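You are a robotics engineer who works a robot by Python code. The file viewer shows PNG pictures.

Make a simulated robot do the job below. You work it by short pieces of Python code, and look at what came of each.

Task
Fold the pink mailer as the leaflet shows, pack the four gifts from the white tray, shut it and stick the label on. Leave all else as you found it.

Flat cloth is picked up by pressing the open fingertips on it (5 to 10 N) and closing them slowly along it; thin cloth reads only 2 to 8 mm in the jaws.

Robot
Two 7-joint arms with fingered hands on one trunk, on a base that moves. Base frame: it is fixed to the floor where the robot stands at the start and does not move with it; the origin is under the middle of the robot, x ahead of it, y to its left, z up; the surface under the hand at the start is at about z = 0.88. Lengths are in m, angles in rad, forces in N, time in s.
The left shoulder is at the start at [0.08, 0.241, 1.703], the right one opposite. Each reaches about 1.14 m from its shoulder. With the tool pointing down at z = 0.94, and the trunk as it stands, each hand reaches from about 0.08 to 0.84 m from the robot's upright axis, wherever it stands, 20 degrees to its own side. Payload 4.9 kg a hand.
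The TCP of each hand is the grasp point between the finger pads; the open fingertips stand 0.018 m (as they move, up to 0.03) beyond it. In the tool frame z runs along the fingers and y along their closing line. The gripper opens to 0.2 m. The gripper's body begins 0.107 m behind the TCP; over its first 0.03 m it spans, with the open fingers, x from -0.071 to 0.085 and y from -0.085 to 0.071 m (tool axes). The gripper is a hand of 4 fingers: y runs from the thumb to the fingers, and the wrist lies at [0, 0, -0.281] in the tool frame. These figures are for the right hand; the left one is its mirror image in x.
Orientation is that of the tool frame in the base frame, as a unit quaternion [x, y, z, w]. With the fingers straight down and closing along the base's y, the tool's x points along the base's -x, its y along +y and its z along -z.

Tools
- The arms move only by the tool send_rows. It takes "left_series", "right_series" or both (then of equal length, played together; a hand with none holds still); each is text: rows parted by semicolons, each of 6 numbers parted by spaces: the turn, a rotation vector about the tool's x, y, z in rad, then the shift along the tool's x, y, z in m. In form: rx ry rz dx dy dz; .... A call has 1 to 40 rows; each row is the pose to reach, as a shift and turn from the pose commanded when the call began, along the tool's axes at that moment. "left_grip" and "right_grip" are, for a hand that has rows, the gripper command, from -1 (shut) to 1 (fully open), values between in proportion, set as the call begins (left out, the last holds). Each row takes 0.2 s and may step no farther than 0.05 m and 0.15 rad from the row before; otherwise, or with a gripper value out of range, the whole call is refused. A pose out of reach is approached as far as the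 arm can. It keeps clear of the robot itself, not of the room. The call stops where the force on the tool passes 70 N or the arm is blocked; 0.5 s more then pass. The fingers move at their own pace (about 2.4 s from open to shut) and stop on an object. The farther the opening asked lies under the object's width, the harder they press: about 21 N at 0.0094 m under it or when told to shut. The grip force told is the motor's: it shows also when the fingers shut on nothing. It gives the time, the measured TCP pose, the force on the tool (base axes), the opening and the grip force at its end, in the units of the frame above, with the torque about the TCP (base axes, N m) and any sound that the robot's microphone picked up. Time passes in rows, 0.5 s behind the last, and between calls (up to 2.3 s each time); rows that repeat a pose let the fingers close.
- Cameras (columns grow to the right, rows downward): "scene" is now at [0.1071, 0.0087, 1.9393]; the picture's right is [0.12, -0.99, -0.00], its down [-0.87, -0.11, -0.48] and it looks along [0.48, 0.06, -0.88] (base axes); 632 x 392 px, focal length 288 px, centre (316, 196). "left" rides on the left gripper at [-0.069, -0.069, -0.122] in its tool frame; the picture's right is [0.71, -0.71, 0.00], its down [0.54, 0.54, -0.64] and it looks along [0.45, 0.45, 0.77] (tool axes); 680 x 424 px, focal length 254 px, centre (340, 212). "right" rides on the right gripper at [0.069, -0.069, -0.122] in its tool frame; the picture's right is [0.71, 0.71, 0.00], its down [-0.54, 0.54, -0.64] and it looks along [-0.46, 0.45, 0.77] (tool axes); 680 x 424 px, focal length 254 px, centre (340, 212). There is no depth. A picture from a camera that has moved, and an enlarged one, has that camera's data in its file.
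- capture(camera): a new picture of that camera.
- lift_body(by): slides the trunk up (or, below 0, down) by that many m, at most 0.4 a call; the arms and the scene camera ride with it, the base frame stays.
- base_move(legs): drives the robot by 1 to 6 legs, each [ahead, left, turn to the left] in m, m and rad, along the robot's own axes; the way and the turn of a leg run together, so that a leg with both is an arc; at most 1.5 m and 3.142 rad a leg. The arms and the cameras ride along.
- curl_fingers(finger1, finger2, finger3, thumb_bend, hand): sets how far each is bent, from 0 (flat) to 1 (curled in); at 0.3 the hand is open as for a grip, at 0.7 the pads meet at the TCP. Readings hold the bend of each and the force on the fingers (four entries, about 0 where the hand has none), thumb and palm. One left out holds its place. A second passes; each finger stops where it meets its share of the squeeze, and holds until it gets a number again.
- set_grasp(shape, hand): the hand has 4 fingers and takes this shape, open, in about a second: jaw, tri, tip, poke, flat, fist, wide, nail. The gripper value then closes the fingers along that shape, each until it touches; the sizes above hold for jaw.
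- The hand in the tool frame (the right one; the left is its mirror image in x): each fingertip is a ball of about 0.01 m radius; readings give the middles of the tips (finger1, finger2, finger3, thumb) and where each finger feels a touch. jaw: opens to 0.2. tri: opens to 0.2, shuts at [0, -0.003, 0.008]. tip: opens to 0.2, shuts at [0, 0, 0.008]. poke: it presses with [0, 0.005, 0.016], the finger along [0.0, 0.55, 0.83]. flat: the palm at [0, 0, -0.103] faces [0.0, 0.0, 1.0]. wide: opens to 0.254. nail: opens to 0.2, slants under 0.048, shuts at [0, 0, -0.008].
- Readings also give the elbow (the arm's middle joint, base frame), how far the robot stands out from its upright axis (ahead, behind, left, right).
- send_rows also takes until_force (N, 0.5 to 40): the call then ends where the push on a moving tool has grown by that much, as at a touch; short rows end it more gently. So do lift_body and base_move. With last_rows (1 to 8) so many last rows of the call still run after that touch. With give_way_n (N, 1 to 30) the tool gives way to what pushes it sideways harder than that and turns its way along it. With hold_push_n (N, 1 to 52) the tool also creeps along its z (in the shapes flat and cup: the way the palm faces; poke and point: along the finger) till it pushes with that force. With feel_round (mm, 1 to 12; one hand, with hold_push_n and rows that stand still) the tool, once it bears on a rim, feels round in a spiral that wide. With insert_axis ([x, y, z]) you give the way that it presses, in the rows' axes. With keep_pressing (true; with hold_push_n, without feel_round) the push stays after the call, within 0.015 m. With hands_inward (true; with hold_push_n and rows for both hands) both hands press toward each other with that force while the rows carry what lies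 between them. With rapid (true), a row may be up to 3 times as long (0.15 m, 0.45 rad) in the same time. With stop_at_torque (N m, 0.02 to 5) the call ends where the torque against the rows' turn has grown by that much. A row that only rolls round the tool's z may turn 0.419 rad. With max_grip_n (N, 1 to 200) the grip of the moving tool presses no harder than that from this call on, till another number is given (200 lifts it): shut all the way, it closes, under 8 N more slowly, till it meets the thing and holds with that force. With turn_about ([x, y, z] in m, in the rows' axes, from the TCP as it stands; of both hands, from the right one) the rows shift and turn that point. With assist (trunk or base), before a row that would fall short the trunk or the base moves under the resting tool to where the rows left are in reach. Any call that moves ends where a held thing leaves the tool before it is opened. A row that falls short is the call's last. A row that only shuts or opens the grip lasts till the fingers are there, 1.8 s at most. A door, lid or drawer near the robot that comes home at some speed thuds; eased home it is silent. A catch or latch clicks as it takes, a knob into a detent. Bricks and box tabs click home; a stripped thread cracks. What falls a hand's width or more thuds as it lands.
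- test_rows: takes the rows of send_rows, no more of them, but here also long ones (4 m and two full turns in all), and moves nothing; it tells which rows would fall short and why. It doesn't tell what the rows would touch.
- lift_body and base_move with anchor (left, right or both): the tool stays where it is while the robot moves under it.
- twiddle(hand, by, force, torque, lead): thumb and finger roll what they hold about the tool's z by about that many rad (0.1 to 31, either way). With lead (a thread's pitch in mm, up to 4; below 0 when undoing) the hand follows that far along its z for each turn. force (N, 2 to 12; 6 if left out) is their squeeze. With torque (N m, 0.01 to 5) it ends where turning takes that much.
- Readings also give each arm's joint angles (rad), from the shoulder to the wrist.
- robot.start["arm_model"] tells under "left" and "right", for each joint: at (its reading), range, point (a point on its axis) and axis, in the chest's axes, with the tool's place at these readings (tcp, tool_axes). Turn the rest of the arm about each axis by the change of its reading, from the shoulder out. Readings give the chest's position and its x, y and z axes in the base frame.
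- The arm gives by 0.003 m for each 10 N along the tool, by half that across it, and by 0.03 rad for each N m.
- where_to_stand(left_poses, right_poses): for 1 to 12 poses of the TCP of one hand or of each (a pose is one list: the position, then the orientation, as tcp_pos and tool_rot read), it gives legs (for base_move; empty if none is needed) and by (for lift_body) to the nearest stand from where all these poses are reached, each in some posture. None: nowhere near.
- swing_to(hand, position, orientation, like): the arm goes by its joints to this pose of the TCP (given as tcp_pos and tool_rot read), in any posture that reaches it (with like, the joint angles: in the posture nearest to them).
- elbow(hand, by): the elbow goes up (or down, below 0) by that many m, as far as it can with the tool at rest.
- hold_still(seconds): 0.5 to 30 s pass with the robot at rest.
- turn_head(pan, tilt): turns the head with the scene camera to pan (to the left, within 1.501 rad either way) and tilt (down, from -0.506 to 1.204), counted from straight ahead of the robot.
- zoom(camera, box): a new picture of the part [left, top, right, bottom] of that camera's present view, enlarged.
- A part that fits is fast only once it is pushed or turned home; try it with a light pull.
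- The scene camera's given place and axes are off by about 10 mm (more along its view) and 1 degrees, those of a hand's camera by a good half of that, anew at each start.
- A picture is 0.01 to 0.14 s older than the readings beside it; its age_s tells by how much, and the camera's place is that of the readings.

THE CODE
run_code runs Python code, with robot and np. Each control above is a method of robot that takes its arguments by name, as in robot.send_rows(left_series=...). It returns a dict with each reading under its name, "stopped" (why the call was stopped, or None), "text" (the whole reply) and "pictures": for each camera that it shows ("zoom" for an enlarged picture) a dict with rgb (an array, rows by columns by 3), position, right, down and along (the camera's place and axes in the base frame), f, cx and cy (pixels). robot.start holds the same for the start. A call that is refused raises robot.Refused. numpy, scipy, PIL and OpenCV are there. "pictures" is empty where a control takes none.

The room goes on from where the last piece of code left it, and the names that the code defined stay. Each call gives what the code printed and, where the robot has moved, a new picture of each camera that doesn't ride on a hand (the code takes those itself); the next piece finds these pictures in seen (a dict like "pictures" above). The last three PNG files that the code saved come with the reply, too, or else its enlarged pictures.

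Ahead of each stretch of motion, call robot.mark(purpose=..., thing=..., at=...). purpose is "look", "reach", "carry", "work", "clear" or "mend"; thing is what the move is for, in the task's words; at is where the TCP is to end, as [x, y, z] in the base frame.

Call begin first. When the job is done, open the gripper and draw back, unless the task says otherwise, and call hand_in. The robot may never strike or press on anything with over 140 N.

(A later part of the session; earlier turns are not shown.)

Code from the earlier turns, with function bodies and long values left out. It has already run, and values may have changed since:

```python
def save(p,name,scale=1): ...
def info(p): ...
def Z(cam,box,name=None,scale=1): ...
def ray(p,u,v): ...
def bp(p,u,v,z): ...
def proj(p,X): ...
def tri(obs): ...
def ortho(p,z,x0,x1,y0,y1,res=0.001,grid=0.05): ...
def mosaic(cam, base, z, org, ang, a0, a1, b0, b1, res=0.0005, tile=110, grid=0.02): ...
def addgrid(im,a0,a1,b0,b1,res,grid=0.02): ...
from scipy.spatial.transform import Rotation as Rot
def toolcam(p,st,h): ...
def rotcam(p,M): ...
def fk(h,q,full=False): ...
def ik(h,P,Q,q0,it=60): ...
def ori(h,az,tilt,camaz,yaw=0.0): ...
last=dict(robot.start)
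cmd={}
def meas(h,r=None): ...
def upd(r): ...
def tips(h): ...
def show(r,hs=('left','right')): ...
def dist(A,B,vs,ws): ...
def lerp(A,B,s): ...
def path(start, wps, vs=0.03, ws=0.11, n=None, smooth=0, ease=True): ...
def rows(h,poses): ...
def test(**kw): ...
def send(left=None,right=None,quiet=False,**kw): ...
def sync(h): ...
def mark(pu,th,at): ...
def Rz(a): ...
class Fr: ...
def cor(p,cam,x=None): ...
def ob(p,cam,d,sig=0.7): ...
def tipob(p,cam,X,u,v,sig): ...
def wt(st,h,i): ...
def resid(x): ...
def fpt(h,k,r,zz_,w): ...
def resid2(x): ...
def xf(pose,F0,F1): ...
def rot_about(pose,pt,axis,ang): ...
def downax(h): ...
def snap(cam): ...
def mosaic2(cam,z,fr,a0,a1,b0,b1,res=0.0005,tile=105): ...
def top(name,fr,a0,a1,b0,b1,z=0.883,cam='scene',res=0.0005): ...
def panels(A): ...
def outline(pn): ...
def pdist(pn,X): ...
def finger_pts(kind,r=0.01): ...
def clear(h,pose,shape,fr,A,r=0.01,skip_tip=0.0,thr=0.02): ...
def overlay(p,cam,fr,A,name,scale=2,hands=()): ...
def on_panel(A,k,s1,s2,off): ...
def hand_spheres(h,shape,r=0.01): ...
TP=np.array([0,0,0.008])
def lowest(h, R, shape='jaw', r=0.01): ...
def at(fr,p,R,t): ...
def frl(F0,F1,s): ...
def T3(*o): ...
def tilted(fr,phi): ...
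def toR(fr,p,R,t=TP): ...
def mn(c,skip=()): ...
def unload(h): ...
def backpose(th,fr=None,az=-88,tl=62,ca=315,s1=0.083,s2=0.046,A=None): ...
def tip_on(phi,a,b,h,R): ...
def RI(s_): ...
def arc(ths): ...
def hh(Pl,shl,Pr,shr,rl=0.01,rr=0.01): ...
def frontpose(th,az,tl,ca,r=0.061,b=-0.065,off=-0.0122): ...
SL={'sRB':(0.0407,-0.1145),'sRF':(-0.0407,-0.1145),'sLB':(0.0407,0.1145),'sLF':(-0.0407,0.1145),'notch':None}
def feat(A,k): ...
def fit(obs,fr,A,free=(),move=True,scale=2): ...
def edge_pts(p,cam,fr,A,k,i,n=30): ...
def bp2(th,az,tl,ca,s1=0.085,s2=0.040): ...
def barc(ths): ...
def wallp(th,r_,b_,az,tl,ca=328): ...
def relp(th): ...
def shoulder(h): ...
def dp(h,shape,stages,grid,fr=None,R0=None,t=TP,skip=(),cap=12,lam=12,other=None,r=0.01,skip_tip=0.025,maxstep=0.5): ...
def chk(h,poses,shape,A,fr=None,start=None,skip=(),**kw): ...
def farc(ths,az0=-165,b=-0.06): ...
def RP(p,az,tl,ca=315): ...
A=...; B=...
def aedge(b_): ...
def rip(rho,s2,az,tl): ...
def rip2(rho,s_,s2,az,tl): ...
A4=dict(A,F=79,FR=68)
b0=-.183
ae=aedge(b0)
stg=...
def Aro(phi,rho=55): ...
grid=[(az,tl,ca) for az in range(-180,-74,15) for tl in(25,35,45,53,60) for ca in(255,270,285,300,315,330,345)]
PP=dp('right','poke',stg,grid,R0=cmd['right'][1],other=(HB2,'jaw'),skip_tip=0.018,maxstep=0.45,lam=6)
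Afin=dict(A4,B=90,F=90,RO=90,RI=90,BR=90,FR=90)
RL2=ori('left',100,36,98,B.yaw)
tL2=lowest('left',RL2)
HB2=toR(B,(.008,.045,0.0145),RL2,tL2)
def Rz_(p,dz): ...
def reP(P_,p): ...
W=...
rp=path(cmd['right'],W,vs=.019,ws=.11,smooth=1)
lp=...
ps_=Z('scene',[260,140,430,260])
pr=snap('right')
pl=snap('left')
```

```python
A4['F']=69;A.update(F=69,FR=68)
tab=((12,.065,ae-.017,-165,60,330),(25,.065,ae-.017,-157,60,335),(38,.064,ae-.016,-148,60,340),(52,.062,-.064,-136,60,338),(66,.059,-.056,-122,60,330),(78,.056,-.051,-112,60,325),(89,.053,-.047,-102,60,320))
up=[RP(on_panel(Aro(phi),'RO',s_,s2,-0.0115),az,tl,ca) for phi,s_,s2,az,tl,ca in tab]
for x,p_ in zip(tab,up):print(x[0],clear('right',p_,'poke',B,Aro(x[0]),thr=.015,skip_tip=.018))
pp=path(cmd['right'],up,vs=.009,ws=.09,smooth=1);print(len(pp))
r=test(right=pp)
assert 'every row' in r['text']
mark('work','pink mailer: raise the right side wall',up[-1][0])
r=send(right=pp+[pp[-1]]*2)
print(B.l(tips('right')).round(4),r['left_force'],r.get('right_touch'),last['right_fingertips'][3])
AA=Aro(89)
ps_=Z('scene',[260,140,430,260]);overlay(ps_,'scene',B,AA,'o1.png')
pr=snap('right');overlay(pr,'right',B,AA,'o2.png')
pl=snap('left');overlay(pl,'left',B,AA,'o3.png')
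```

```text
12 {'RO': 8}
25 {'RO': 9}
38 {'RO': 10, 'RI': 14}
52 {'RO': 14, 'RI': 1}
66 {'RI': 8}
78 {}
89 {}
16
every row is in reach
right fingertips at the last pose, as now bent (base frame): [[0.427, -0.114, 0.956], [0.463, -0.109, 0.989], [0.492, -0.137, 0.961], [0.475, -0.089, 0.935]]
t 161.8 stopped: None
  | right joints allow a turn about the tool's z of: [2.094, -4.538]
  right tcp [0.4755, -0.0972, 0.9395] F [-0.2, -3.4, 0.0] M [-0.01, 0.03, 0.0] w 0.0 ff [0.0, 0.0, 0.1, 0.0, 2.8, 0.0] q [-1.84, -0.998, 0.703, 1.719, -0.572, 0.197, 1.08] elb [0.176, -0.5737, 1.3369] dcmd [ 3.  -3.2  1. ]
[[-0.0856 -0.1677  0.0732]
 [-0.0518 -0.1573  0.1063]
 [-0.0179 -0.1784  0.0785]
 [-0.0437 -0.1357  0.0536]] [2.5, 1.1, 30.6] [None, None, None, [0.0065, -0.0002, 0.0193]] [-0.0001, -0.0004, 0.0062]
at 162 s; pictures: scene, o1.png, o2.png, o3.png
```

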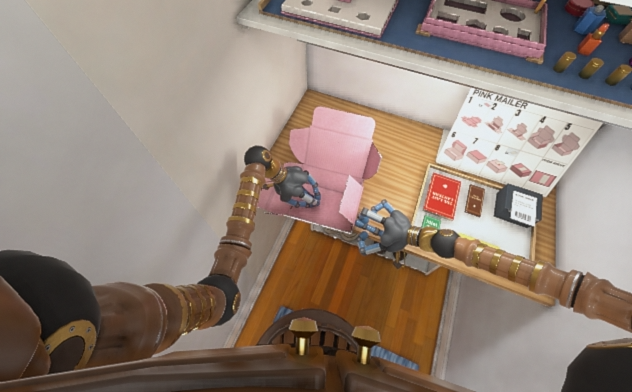

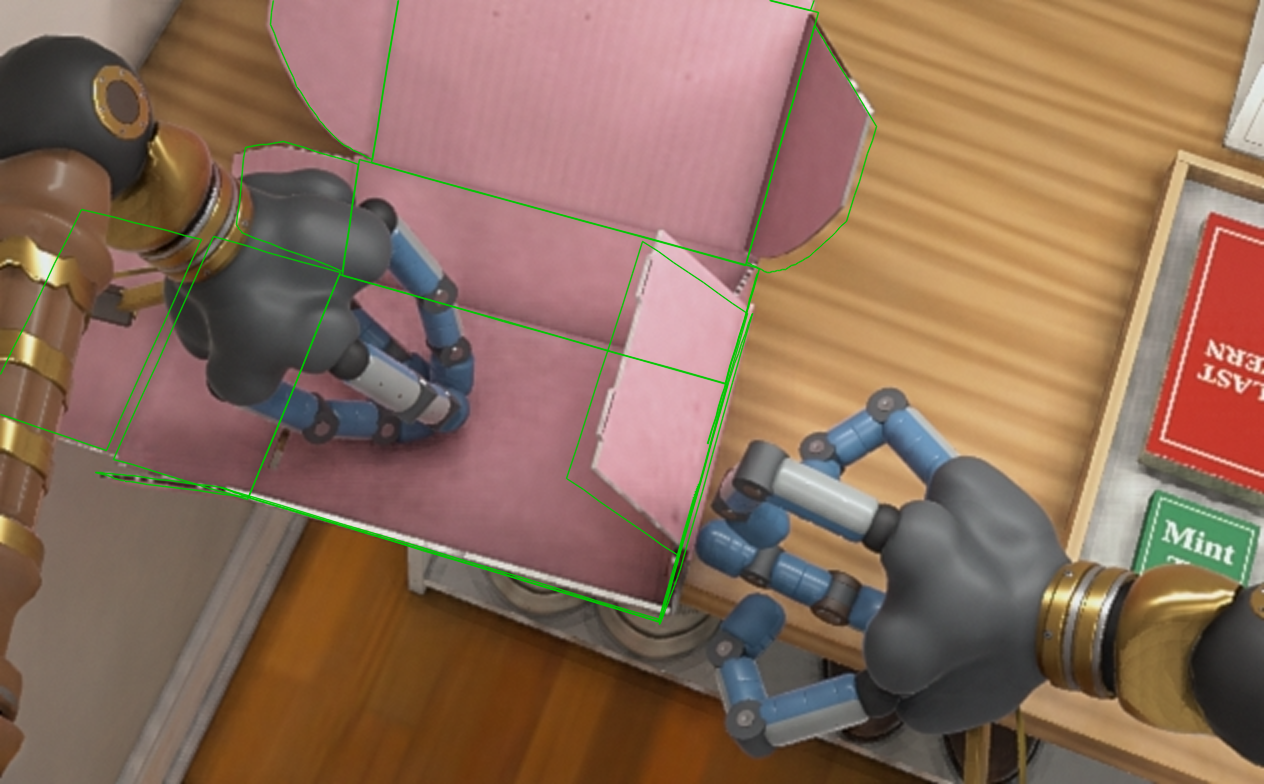

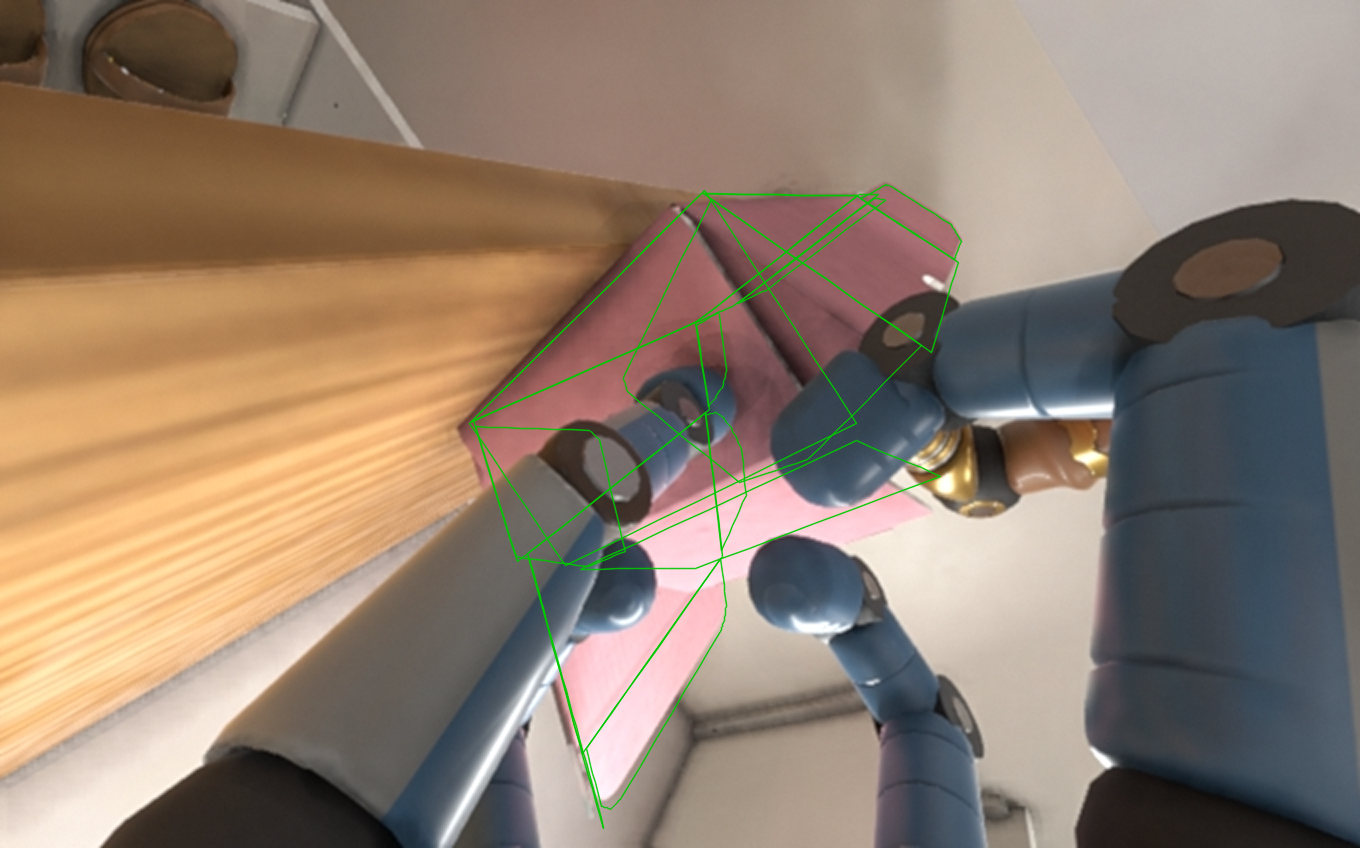

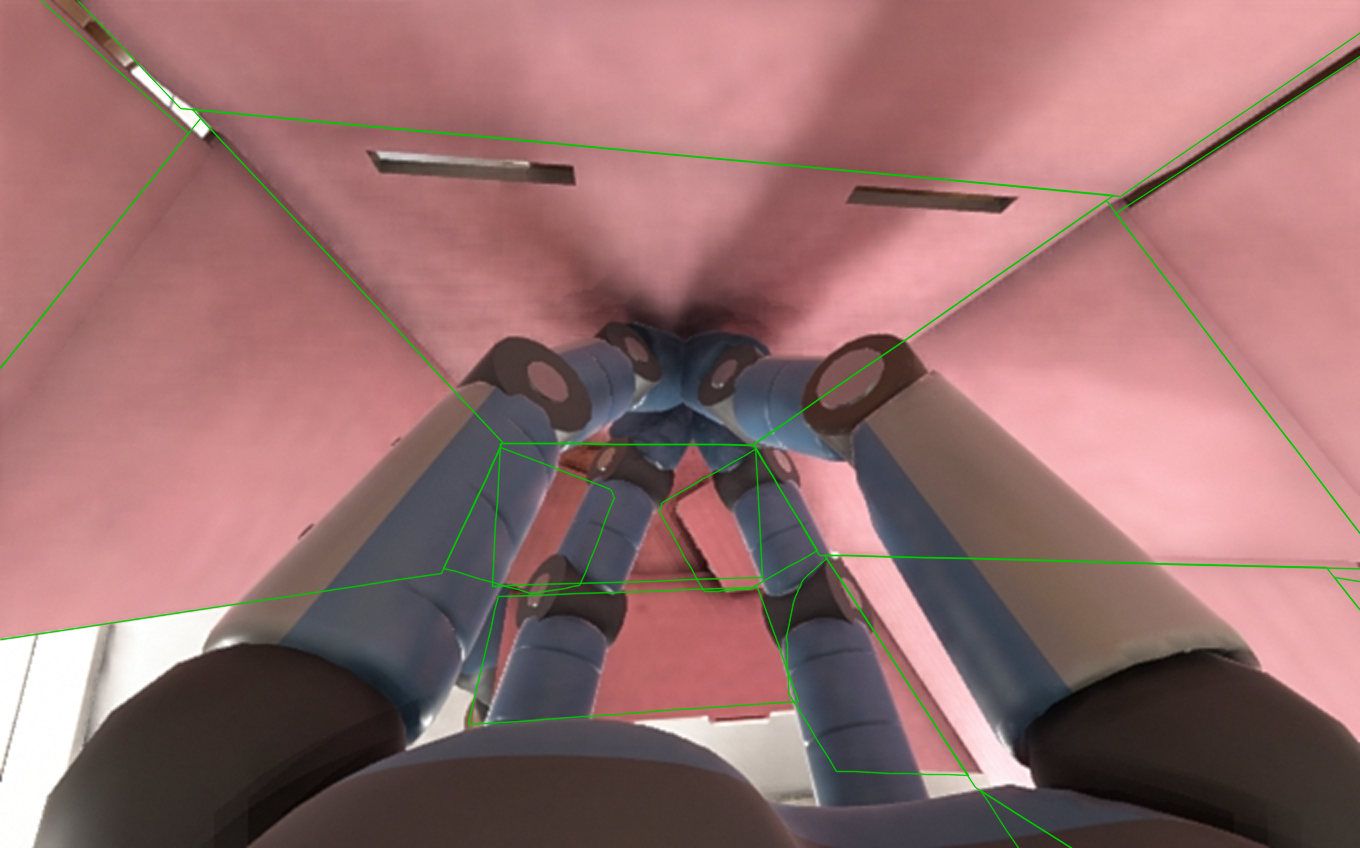

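```python
pa=Z('scene',[320,160,400,240],'z1.png',2)
pb=Z('left',[230,200,430,380],'z2.png',2)
print(pa['rgb'].shape,pb['rgb'].shape,SL)
```

```text
(392, 632, 3) (424, 680, 3) {'sRB': (0.0407, -0.1145), 'sRF': (-0.0407, -0.1145), 'sLB': (0.0407, 0.1145), 'sLF': (-0.0407, 0.1145), 'notch': None}
at 162 s; pictures: z1.png, z2.png
```

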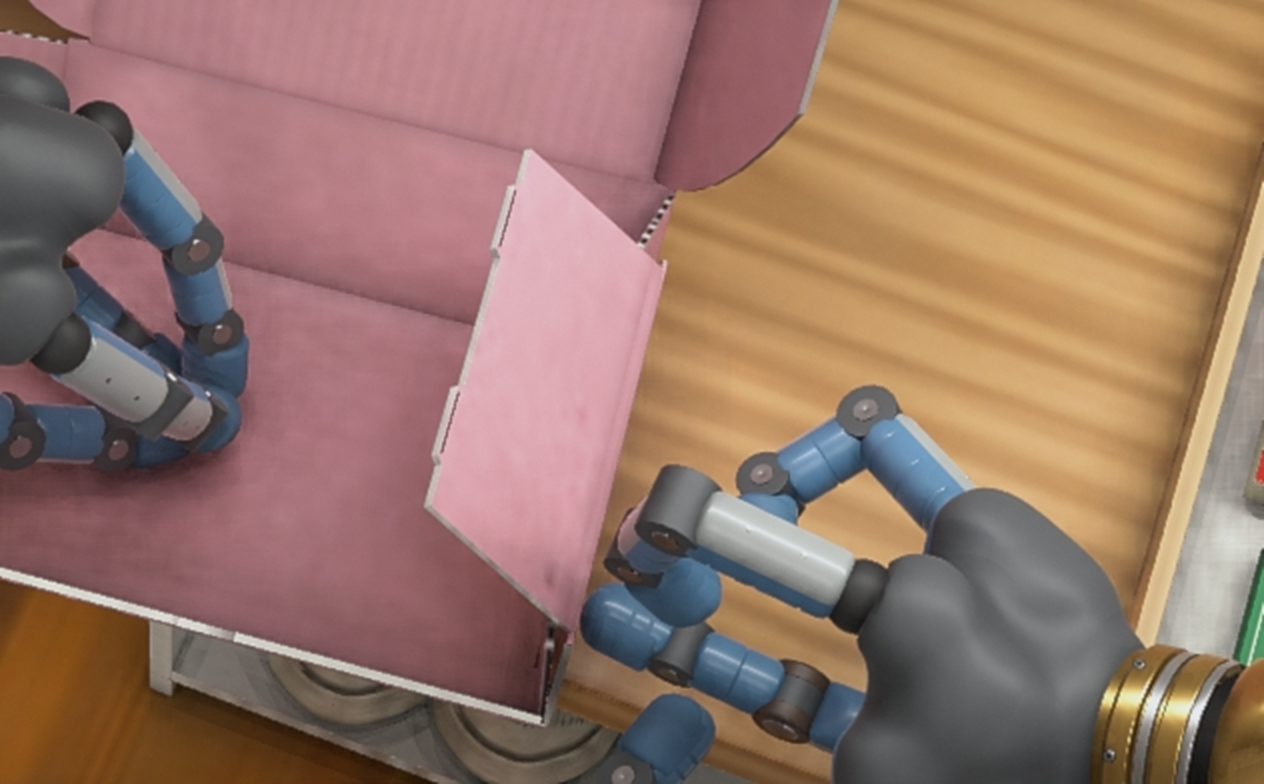

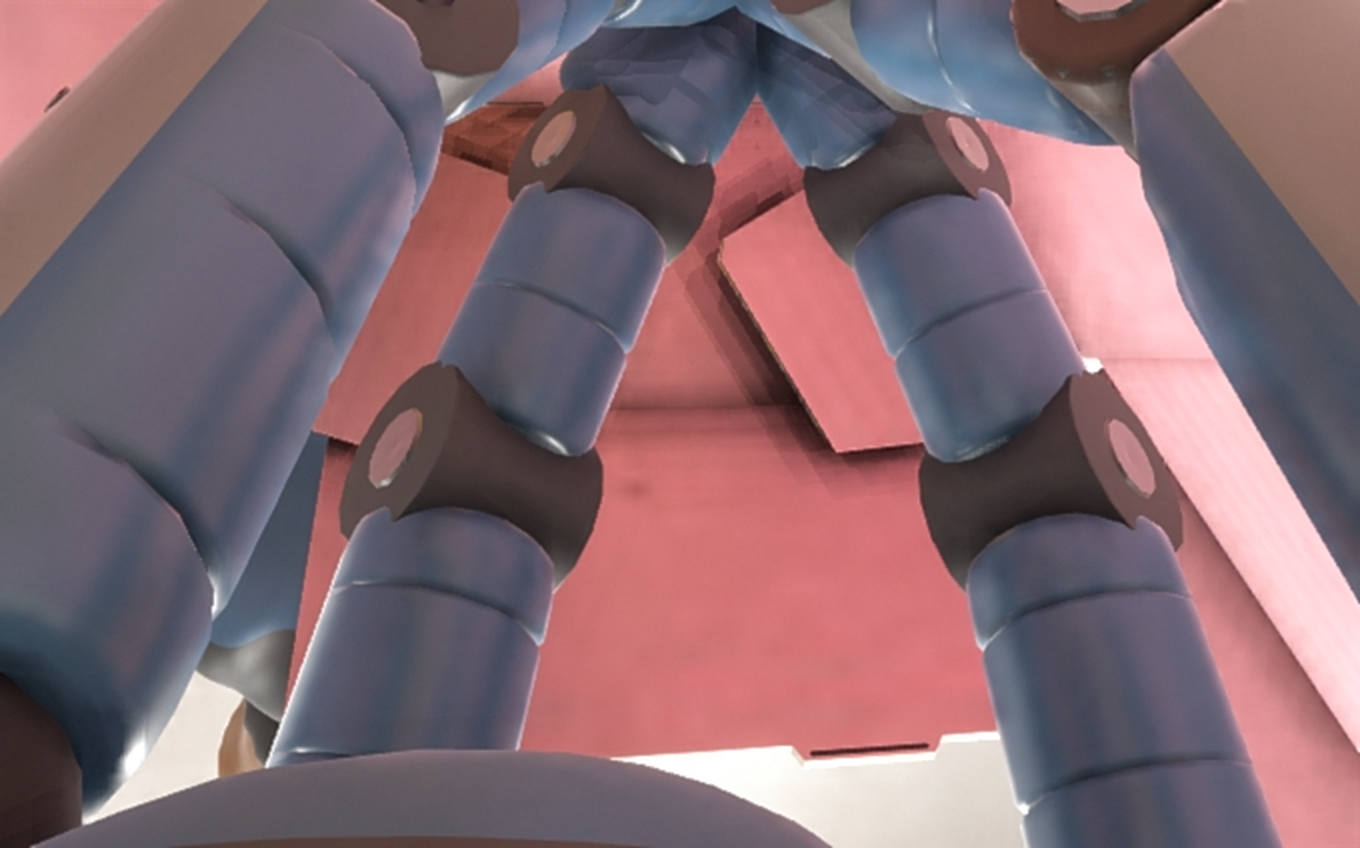

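```python
obs=[(pa,'scene',{('RI',1):(430,505),('RI',2):(529,151),('RO',1):(569,640),('RO',2):(663,262),('F',1):(545,719),('B',1):(673,192),('DR',4):(803,113)}),
(pl,'left',{'sLF':(472,168),'sLB':(932,200)}),
(pb,'left',{('BR',3):(838,452),('BR',2):(719,256)})]
Bn,An=fit(obs,B,Aro(89),free=('B','F','RO','RI','BR','DR'))
overlay(pa,'scene',Bn,An,'o1.png');overlay(pb,'left',Bn,An,'o2.png');overlay(pr,'right',Bn,An,'o3.png')
print(Bn.l(tips('right')).round(4))
```

```text
fit [ 0.0432 -0.3002  0.0015] yaw 5.6 {'B': 60.1, 'F': 69.6, 'RO': 89.0, 'RI': 45.2, 'BR': 104.8, 'DR': 53.9} rms 0.99
[[-0.0926 -0.1648  0.0732]
 [-0.0585 -0.1551  0.1063]
 [-0.0251 -0.1769  0.0785]
 [-0.05   -0.1337  0.0536]]
at 162 s; pictures: o1.png, o2.png, o3.png
```

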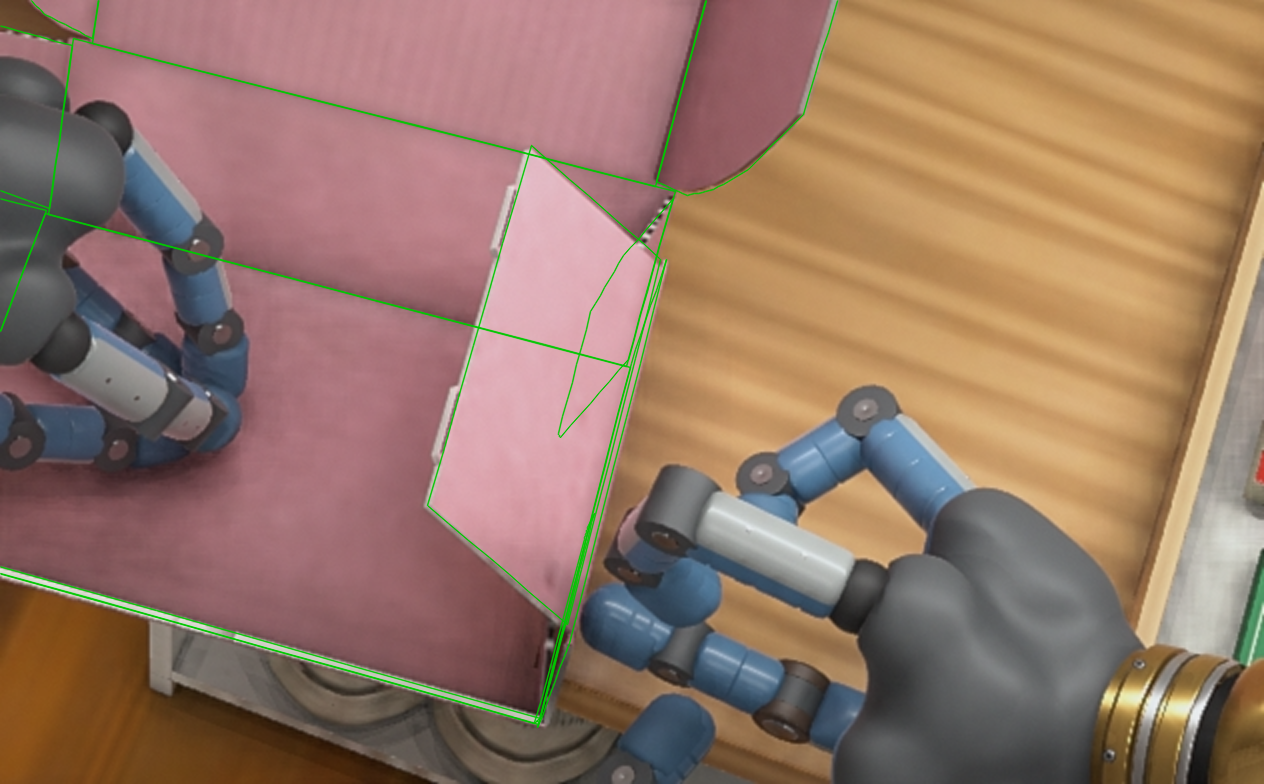

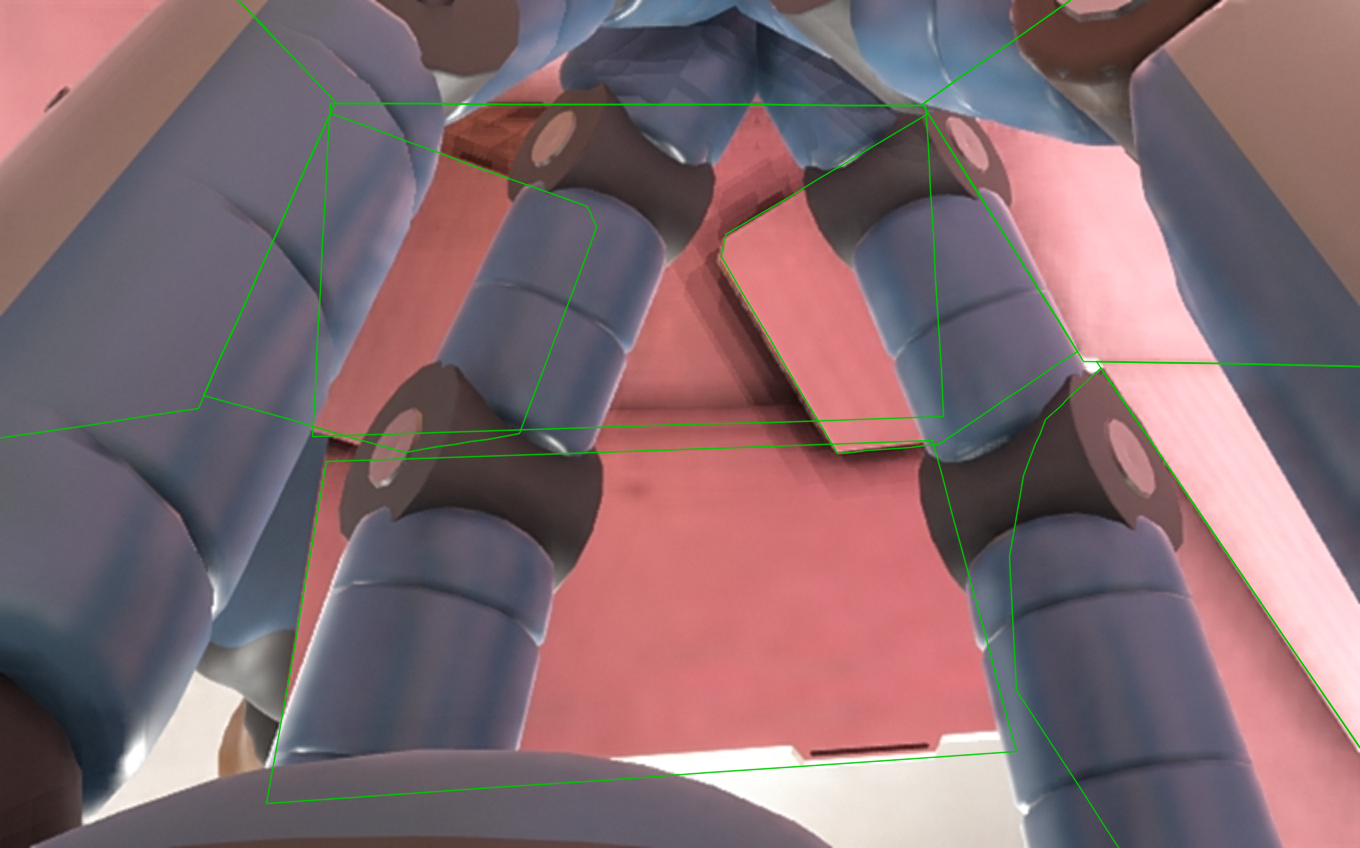

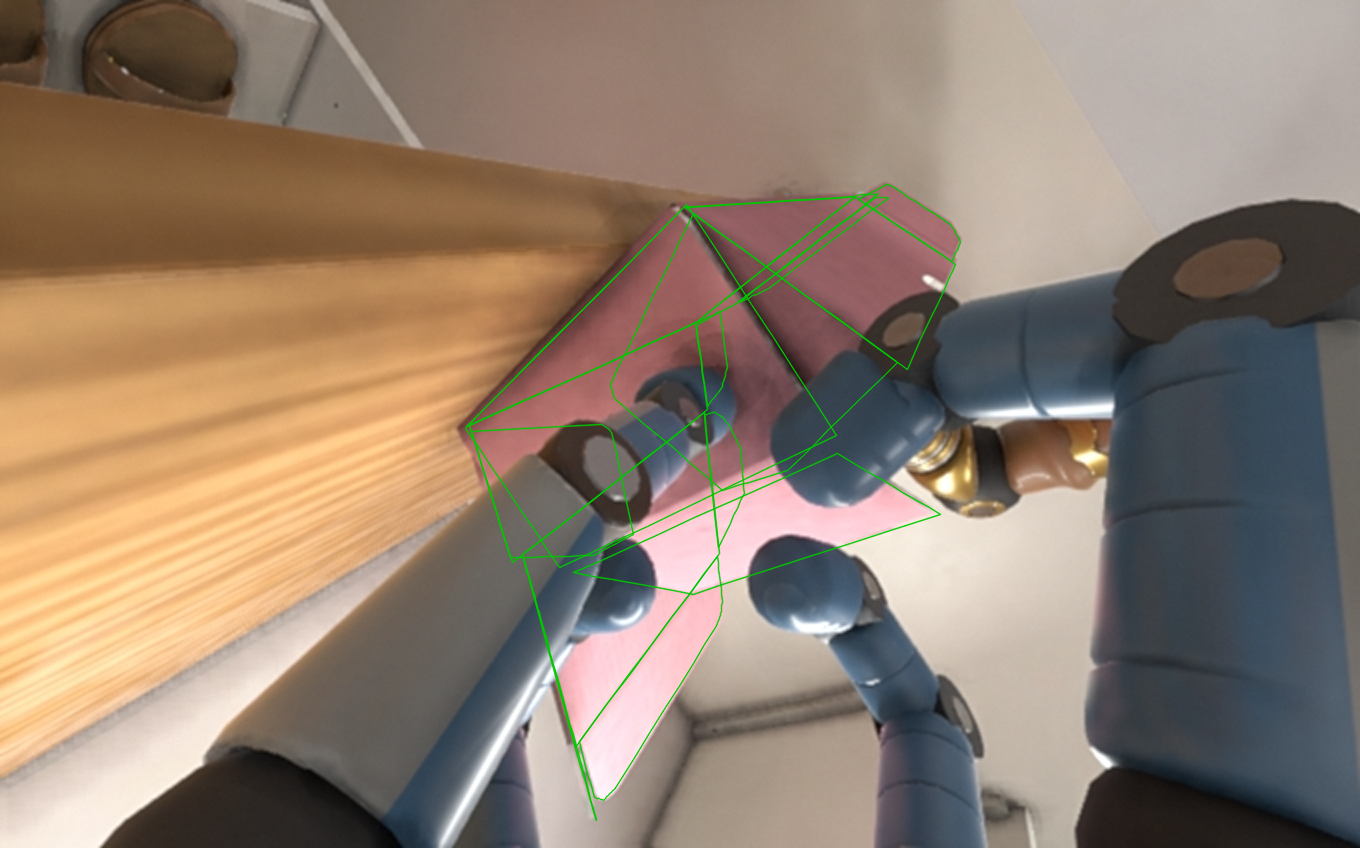

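```python
B=Bn;A=dict(An);A['FR']=92
_hs2=hand_spheres
def hand_spheres(h,shape,r=0.01):
    if not isinstance(shape,tuple):return _hs2(h,shape,r)
    sx=1 if h=='right' else -1;S=[]
    for k,d in zip(shape,((sx,0),(0,1),(-sx,0),(0,-1))):
        f=finger_pts(k) if isinstance(k,str) else finger_pts('jaw',k)
        S.append(np.c_[f[:,0]*d[0],f[:,0]*d[1],f[:,1],f[:,2]])
    return np.vstack(S+[_hs2(h,'jaw',0.01)[4*19:]])
print(len(finger_pts('hook')))
def Rtl(h,lat,fw,yaw=0,fr=None):
    # thumb on the outer side; lat: lean outward, fw: lean to the front (deg)
    fr=fr or B;s=1 if h=='right' else -1
    R=ori(h,0,0,225 if h=='right' else 135,0)
    R=Rot.from_euler('z',yaw,degrees=True).as_matrix()@Rot.from_euler('y',-fw,degrees=True).as_matrix()@Rot.from_euler('x',s*lat,degrees=True).as_matrix()@R
    return fr.R@R
print((B.R.T@Rtl('right',60,0)).round(2),(B.R.T@cmd['right'][1]).round(2))
def rho_of(x,side=-1):
    # roll angle that a fingertip ball at x gives, and where it bears
    best=None
    for rho in np.arange(30,186,1.):
        o,e1,e2,_,n=panels({'RO':90,'LO':90,'RI':rho,'LI':rho})['RI' if side<0 else 'LI']
        if (x-o)@n<-0.0128 and (x-o)@e1>0:return rho,round((x-o)@e1,3)
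sh=('hook',0.08,'hook','poke')
for lat,fw,yaw in((60,0,-10),(45,4,-6),(33,8,-3),(22,12,0),(10,15,0),(0,16,0)):
    R=Rtl('right',lat,fw,yaw);P=toR(B,(-.044,-.1325,.053),R);x=B.l(P[0]+R@np.array([0,.08,.008]));rho=rho_of(x)
    th=np.interp(rho[0],[60,110],[60,86])
    AA=dict(A,RI=rho[0],B=th,F=max(th,70),BR=92)
    print(lat,x.round(3),rho,clear('right',P,sh,B,AA,thr=.015),hh(meas('left'),'jaw',P,sh))
```

```text
19
[[-1.    0.   -0.  ]
 [ 0.    0.5   0.87]
 [ 0.    0.87 -0.5 ]] [[-0.98  0.03  0.2 ]
 [ 0.19  0.5   0.84]
 [-0.08  0.86 -0.5 ]]
60 [-0.037 -0.093  0.122] (np.float64(50.0), np.float64(0.041)) {'FR': 4, 'RO': 0, 'RI': -2} 117
45 [-0.042 -0.076  0.109] (np.float64(75.0), np.float64(0.044)) {'FR': 4, 'RO': 0, 'RI': -1} 97
33 [-0.047 -0.065  0.096] (np.float64(92.0), np.float64(0.049)) {'FR': 4, 'RO': 0, 'RI': 0} 85
22 [-0.05  -0.058  0.082] (np.float64(105.0), np.float64(0.054)) {'FR': 4, 'DR': 3, 'RO': 0, 'RI': 0} 78
10 [-0.048 -0.054  0.066] (np.float64(118.0), np.float64(0.061)) {'F': 13, 'FR': 4, 'DR': -4, 'RO': 0, 'RI': 0} 72
0 [-0.044 -0.053  0.053] (np.float64(127.0), np.float64(0.067)) {'F': 7, 'FR': 4, 'DR': 5, 'RO': 0, 'RI': 0} 65
at 162 s; pictures: none, as the robot has not moved
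```

```python
mark('work','pink mailer: roll the right inner wall over',B.w(np.array([-.044,-.1325,.06])))
r=upd(robot.curl_fingers(finger2=0.42,hand='right'));show(r,['right'])
print(last['right_fingertips'],last['right_bend'],last.get('right_touch'),last['right_shape'])
print(B.l(tips('right')).round(4))
pa=Z('scene',[320,160,400,240]);overlay(pa,'scene',B,A,'o1.png')
pb=Z('left',[230,200,430,380]);overlay(pb,'left',B,A,'o2.png')
```

```text
t 163.1 stopped: None
  right tcp [0.4755, -0.0972, 0.9396] F [0.6, -3.0, -0.3] M [-0.08, 0.0, -0.04] w 0.0425 ff [0.0, 0.0, 0.0, 0.1, 2.9, 0.0] q [-1.84, -0.998, 0.703, 1.719, -0.572, 0.195, 1.08] elb [0.1759, -0.5735, 1.3345] dcmd [ 3.  -3.2  1.1]
[[0.0346, -0.0001, -0.0381], [0.0004, 0.0384, -0.0255], [-0.0342, 0.0002, -0.0379], [-0.0001, -0.0004, 0.0062]] [0.75, 0.68, 0.75, 0.82] [None, None, None, [0.0062, 0.0004, 0.019]] fingers
[[-0.0926 -0.1648  0.0733]
 [-0.0556 -0.141   0.1029]
 [-0.0251 -0.1769  0.0786]
 [-0.05   -0.1337  0.0537]]
at 163 s; pictures: scene, o1.png, o2.png
```

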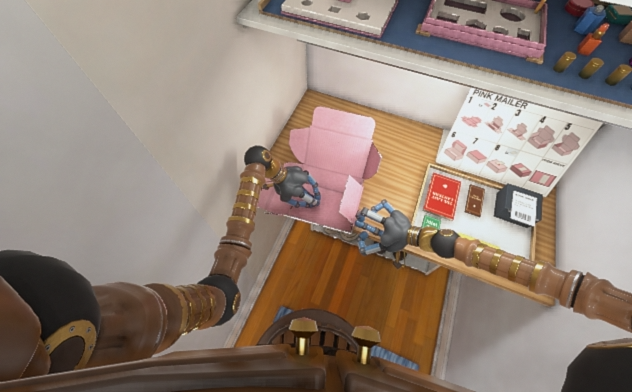

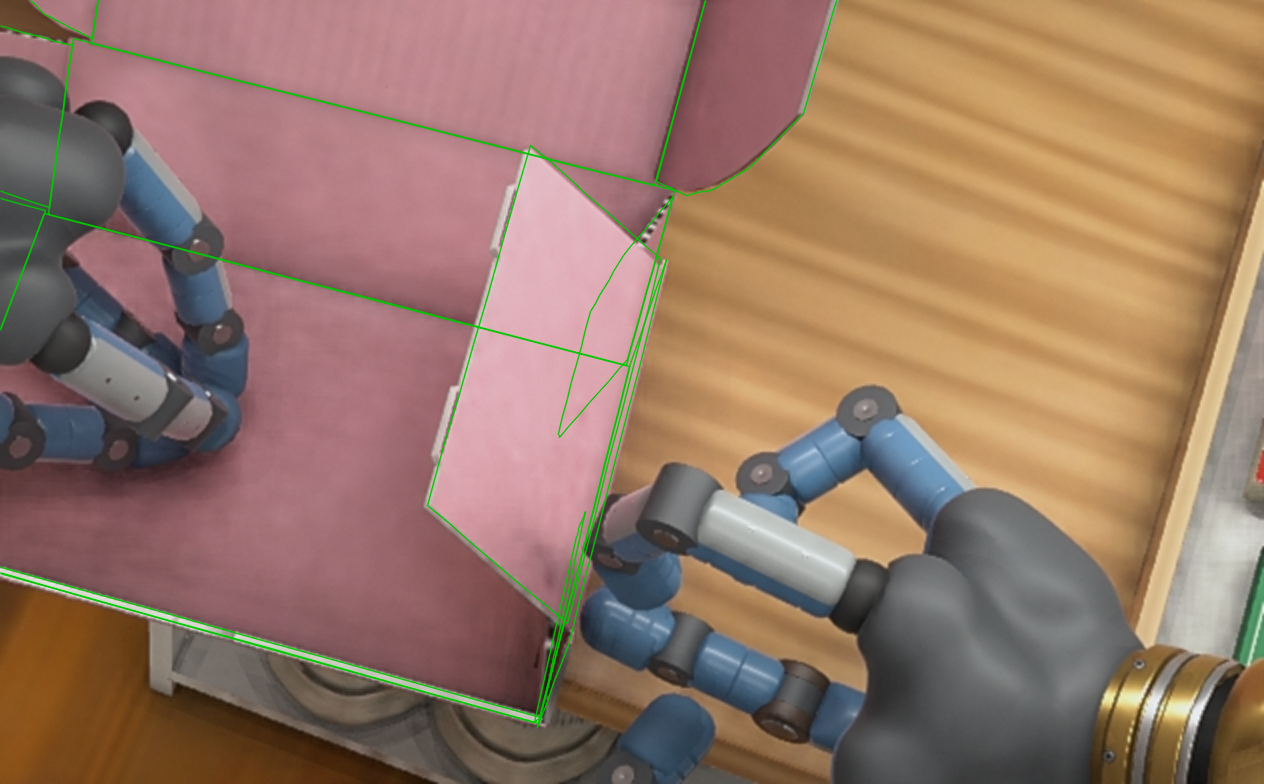

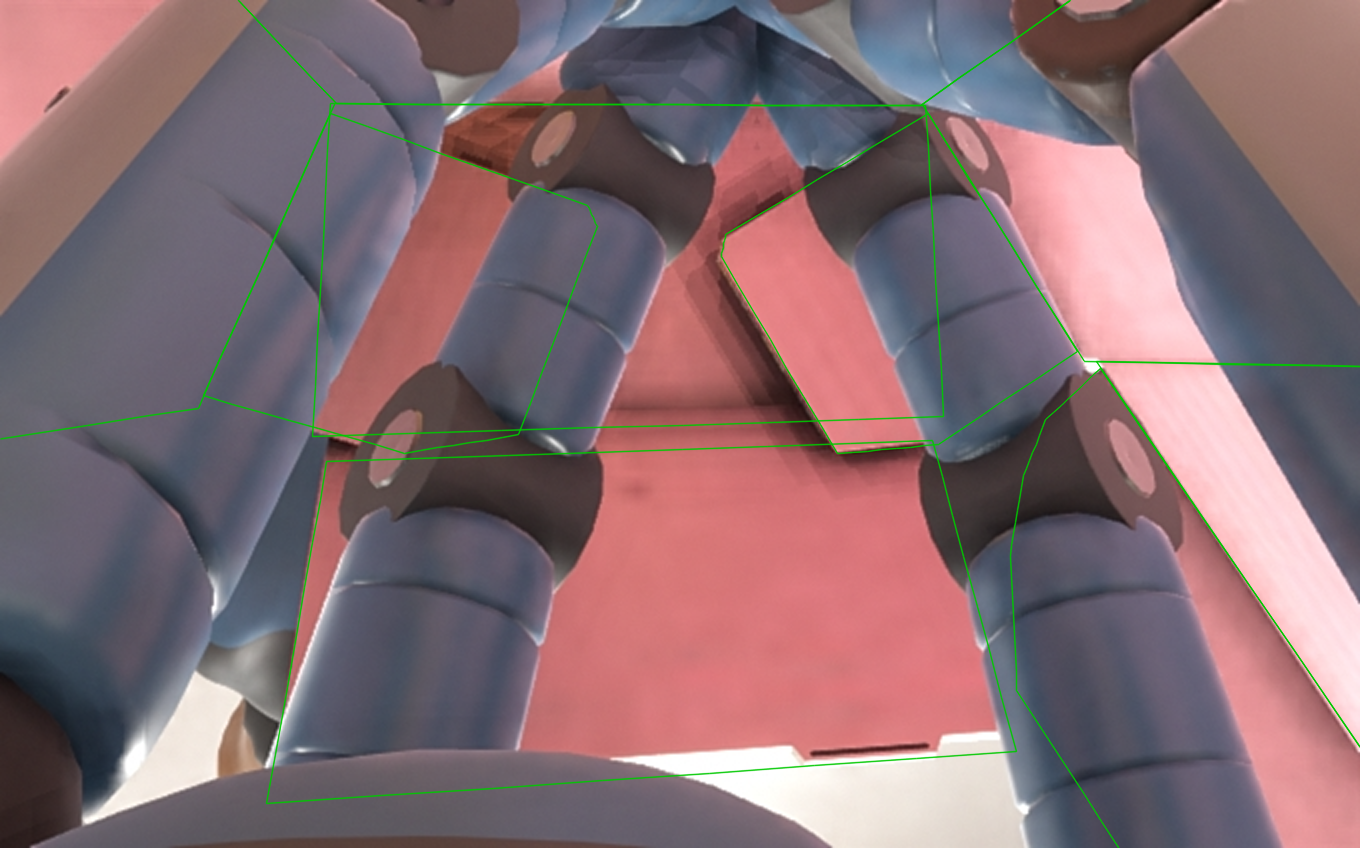

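```python
r=upd(robot.hold_still(seconds=1.0));print(r['time'],last['right_fingertips'],last['right_bend'],last.get('right_touch'),last['right_finger forces'])
print(B.l(tips('right')).round(4))
```

```text
164.1 [[0.0346, -0.0001, -0.0381], [-0.0005, 0.0448, -0.0149], [-0.0342, 0.0002, -0.0379], [-0.0001, -0.0004, 0.0062]] [0.75, 0.61, 0.75, 0.82] [None, None, None, [0.006, 0.0, 0.0185]] [0.1, 0.0, 0.1, 0.1, 2.8, 0.0]
[[-0.0926 -0.1648  0.0733]
 [-0.0525 -0.129   0.1033]
 [-0.0251 -0.1769  0.0786]
 [-0.05   -0.1337  0.0537]]
at 164 s; pictures: scene
```

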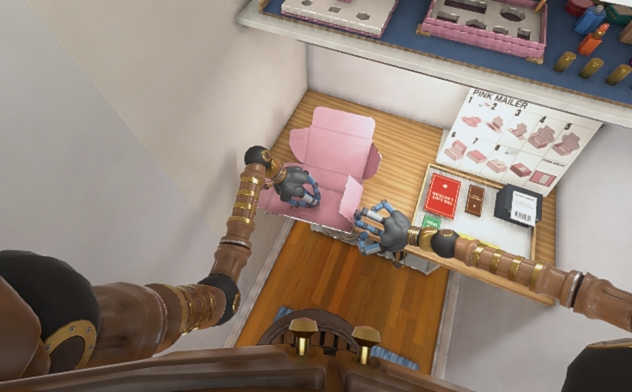

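```python
r=upd(robot.hold_still(seconds=2.5));print(r['time'],last['right_fingertips'],last['right_bend'],last.get('right_touch'),last['right_finger forces'])
print(B.l(tips('right')).round(4))
pa=Z('scene',[320,160,400,240]);overlay(pa,'scene',B,A,'o1.png')
```

```text
166.6 [[0.0346, -0.0001, -0.0381], [0.001, 0.0664, 0.0044], [-0.0342, 0.0002, -0.0379], [-0.0003, -0.0003, 0.0084]] [0.75, 0.48, 0.75, 0.82] [None, [0.0067, 0.0659, 0.0148], None, [0.0066, -0.0011, 0.0193]] [0.0, 0.9, 0.0, 0.1, 1.3, 0.0]
[[-0.0928 -0.1645  0.0734]
 [-0.0497 -0.1013  0.1124]
 [-0.0252 -0.1767  0.0787]
 [-0.0495 -0.1316  0.0528]]
at 167 s; pictures: scene, o1.png
```

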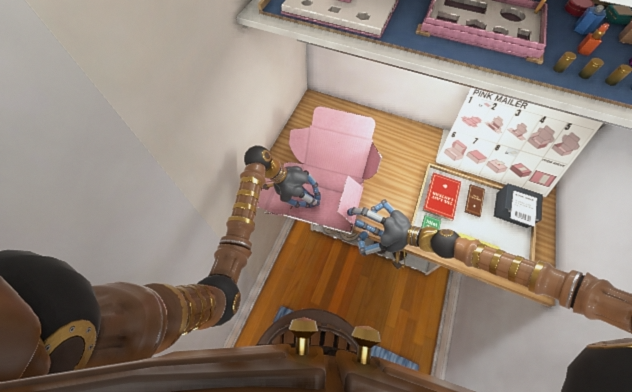

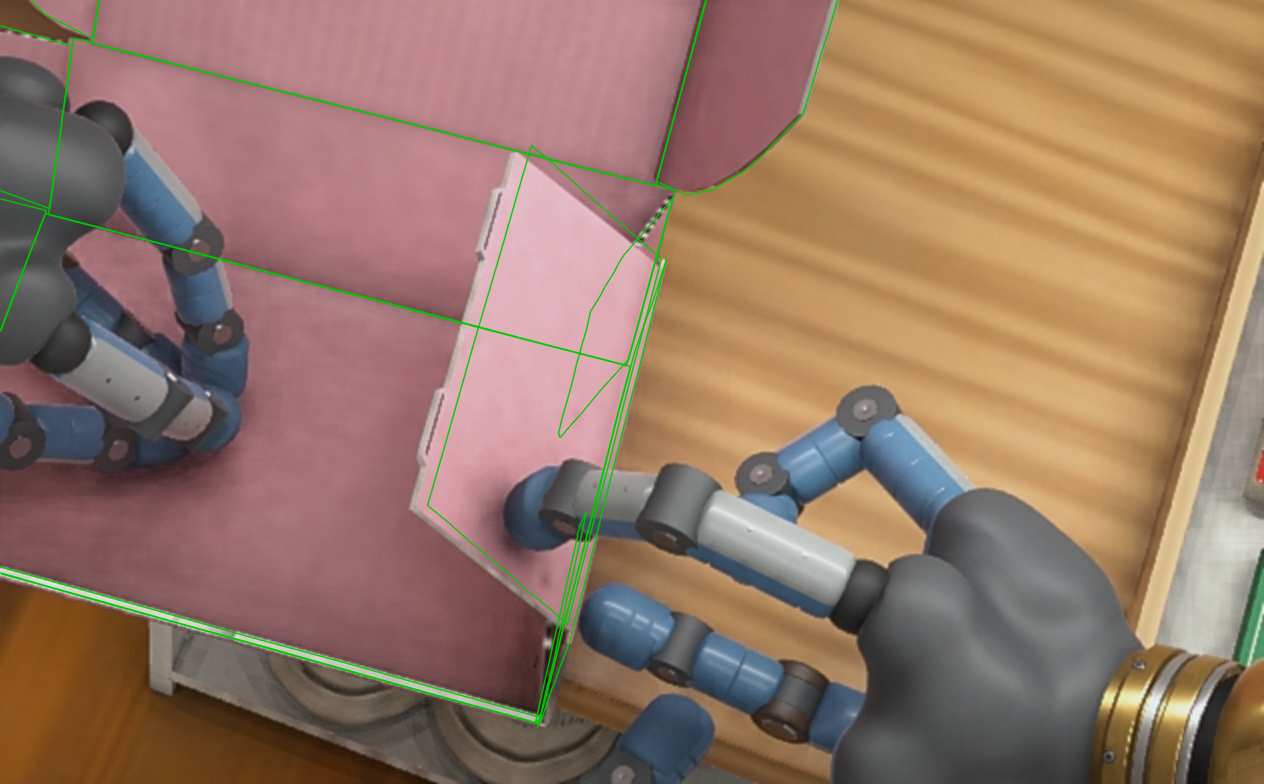

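```python
print(B.l(cmd['right'][0]+cmd['right'][1]@TP).round(4))
def rollP(lat,fw,yaw,p=(-.048,-.1305,.053)):return toR(B,p,Rtl('right',lat,fw,yaw))
W=[rollP(52,2,-8),rollP(43,5,-5),rollP(33,9,-3)]
pp=path(cmd['right'],W,ws=.05,smooth=1);print(len(pp))
r=test(right=pp+path(pp[-1],[rollP(22,13,0),rollP(10,16,0),rollP(0,17,0)]))
r=send(right=pp)
print(last['right_fingertips'],last['right_bend'],last.get('right_touch'),r['left_force'])
print(B.l(tips('right')).round(4))
AA=dict(A,RI=92)
pa=Z('scene',[320,160,400,240]);overlay(pa,'scene',B,AA,'o1.png')
pb=Z('left',[230,200,430,380]);overlay(pb,'left',B,AA,'o2.png')
pr=snap('right');overlay(pr,'right',B,AA,'o3.png')
```

```text
[-0.0532 -0.1294  0.052 ]
12
right hand would fall short: row 18, 19 (row 18: joint 1, 5 at its end (1 is at the shoulder); short by 0.002 m and 0.07 rad; another posture of the arm reaches the last pose; with assist the robot looks for a place from which the rows are in reach)
right fingertips at the last pose, as now bent (base frame): [[0.433, -0.083, 0.97], [0.488, -0.025, 0.94], [0.499, -0.094, 0.99], [0.48, -0.091, 0.936]]
t 167.5 stopped: stopped in row 3 (right hand): the held thing left the tool; the commanded pose is now the measured one
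  | right joints allow a turn about the tool's z of: [1.745, -4.712]
  | stopped in row 3 (right hand): the held thing left the tool; the commanded pose is now the measured one
  right tcp [0.4745, -0.0983, 0.9387] F [-0.5, -1.6, 0.9] M [0.07, 0.04, 0.04] w 0.0424 ff [0.1, 0.3, 0.0, 0.0, 2.3, 0.1] q [-1.854, -1.012, 0.714, 1.735, -0.806, 0.192, 1.335] elb [0.178, -0.5766, 1.3383] dcmd [0. 0. 0.]
[[0.0346, -0.0001, -0.0381], [-0.0024, 0.0759, 0.0059], [-0.0342, 0.0002, -0.0379], [-0.0001, 0.0015, 0.0068]] [0.75, 0.44, 0.75, 0.82] [None, [0.0039, 0.0763, 0.0171], None, [0.0062, -0.0003, 0.0193]] [3.3, 0.6, 29.1]
[[-0.0928 -0.1658  0.0741]
 [-0.0457 -0.0952  0.1175]
 [-0.0251 -0.1772  0.0785]
 [-0.0507 -0.1336  0.0539]]
at 168 s; pictures: scene, o1.png, o2.png, o3.png
```

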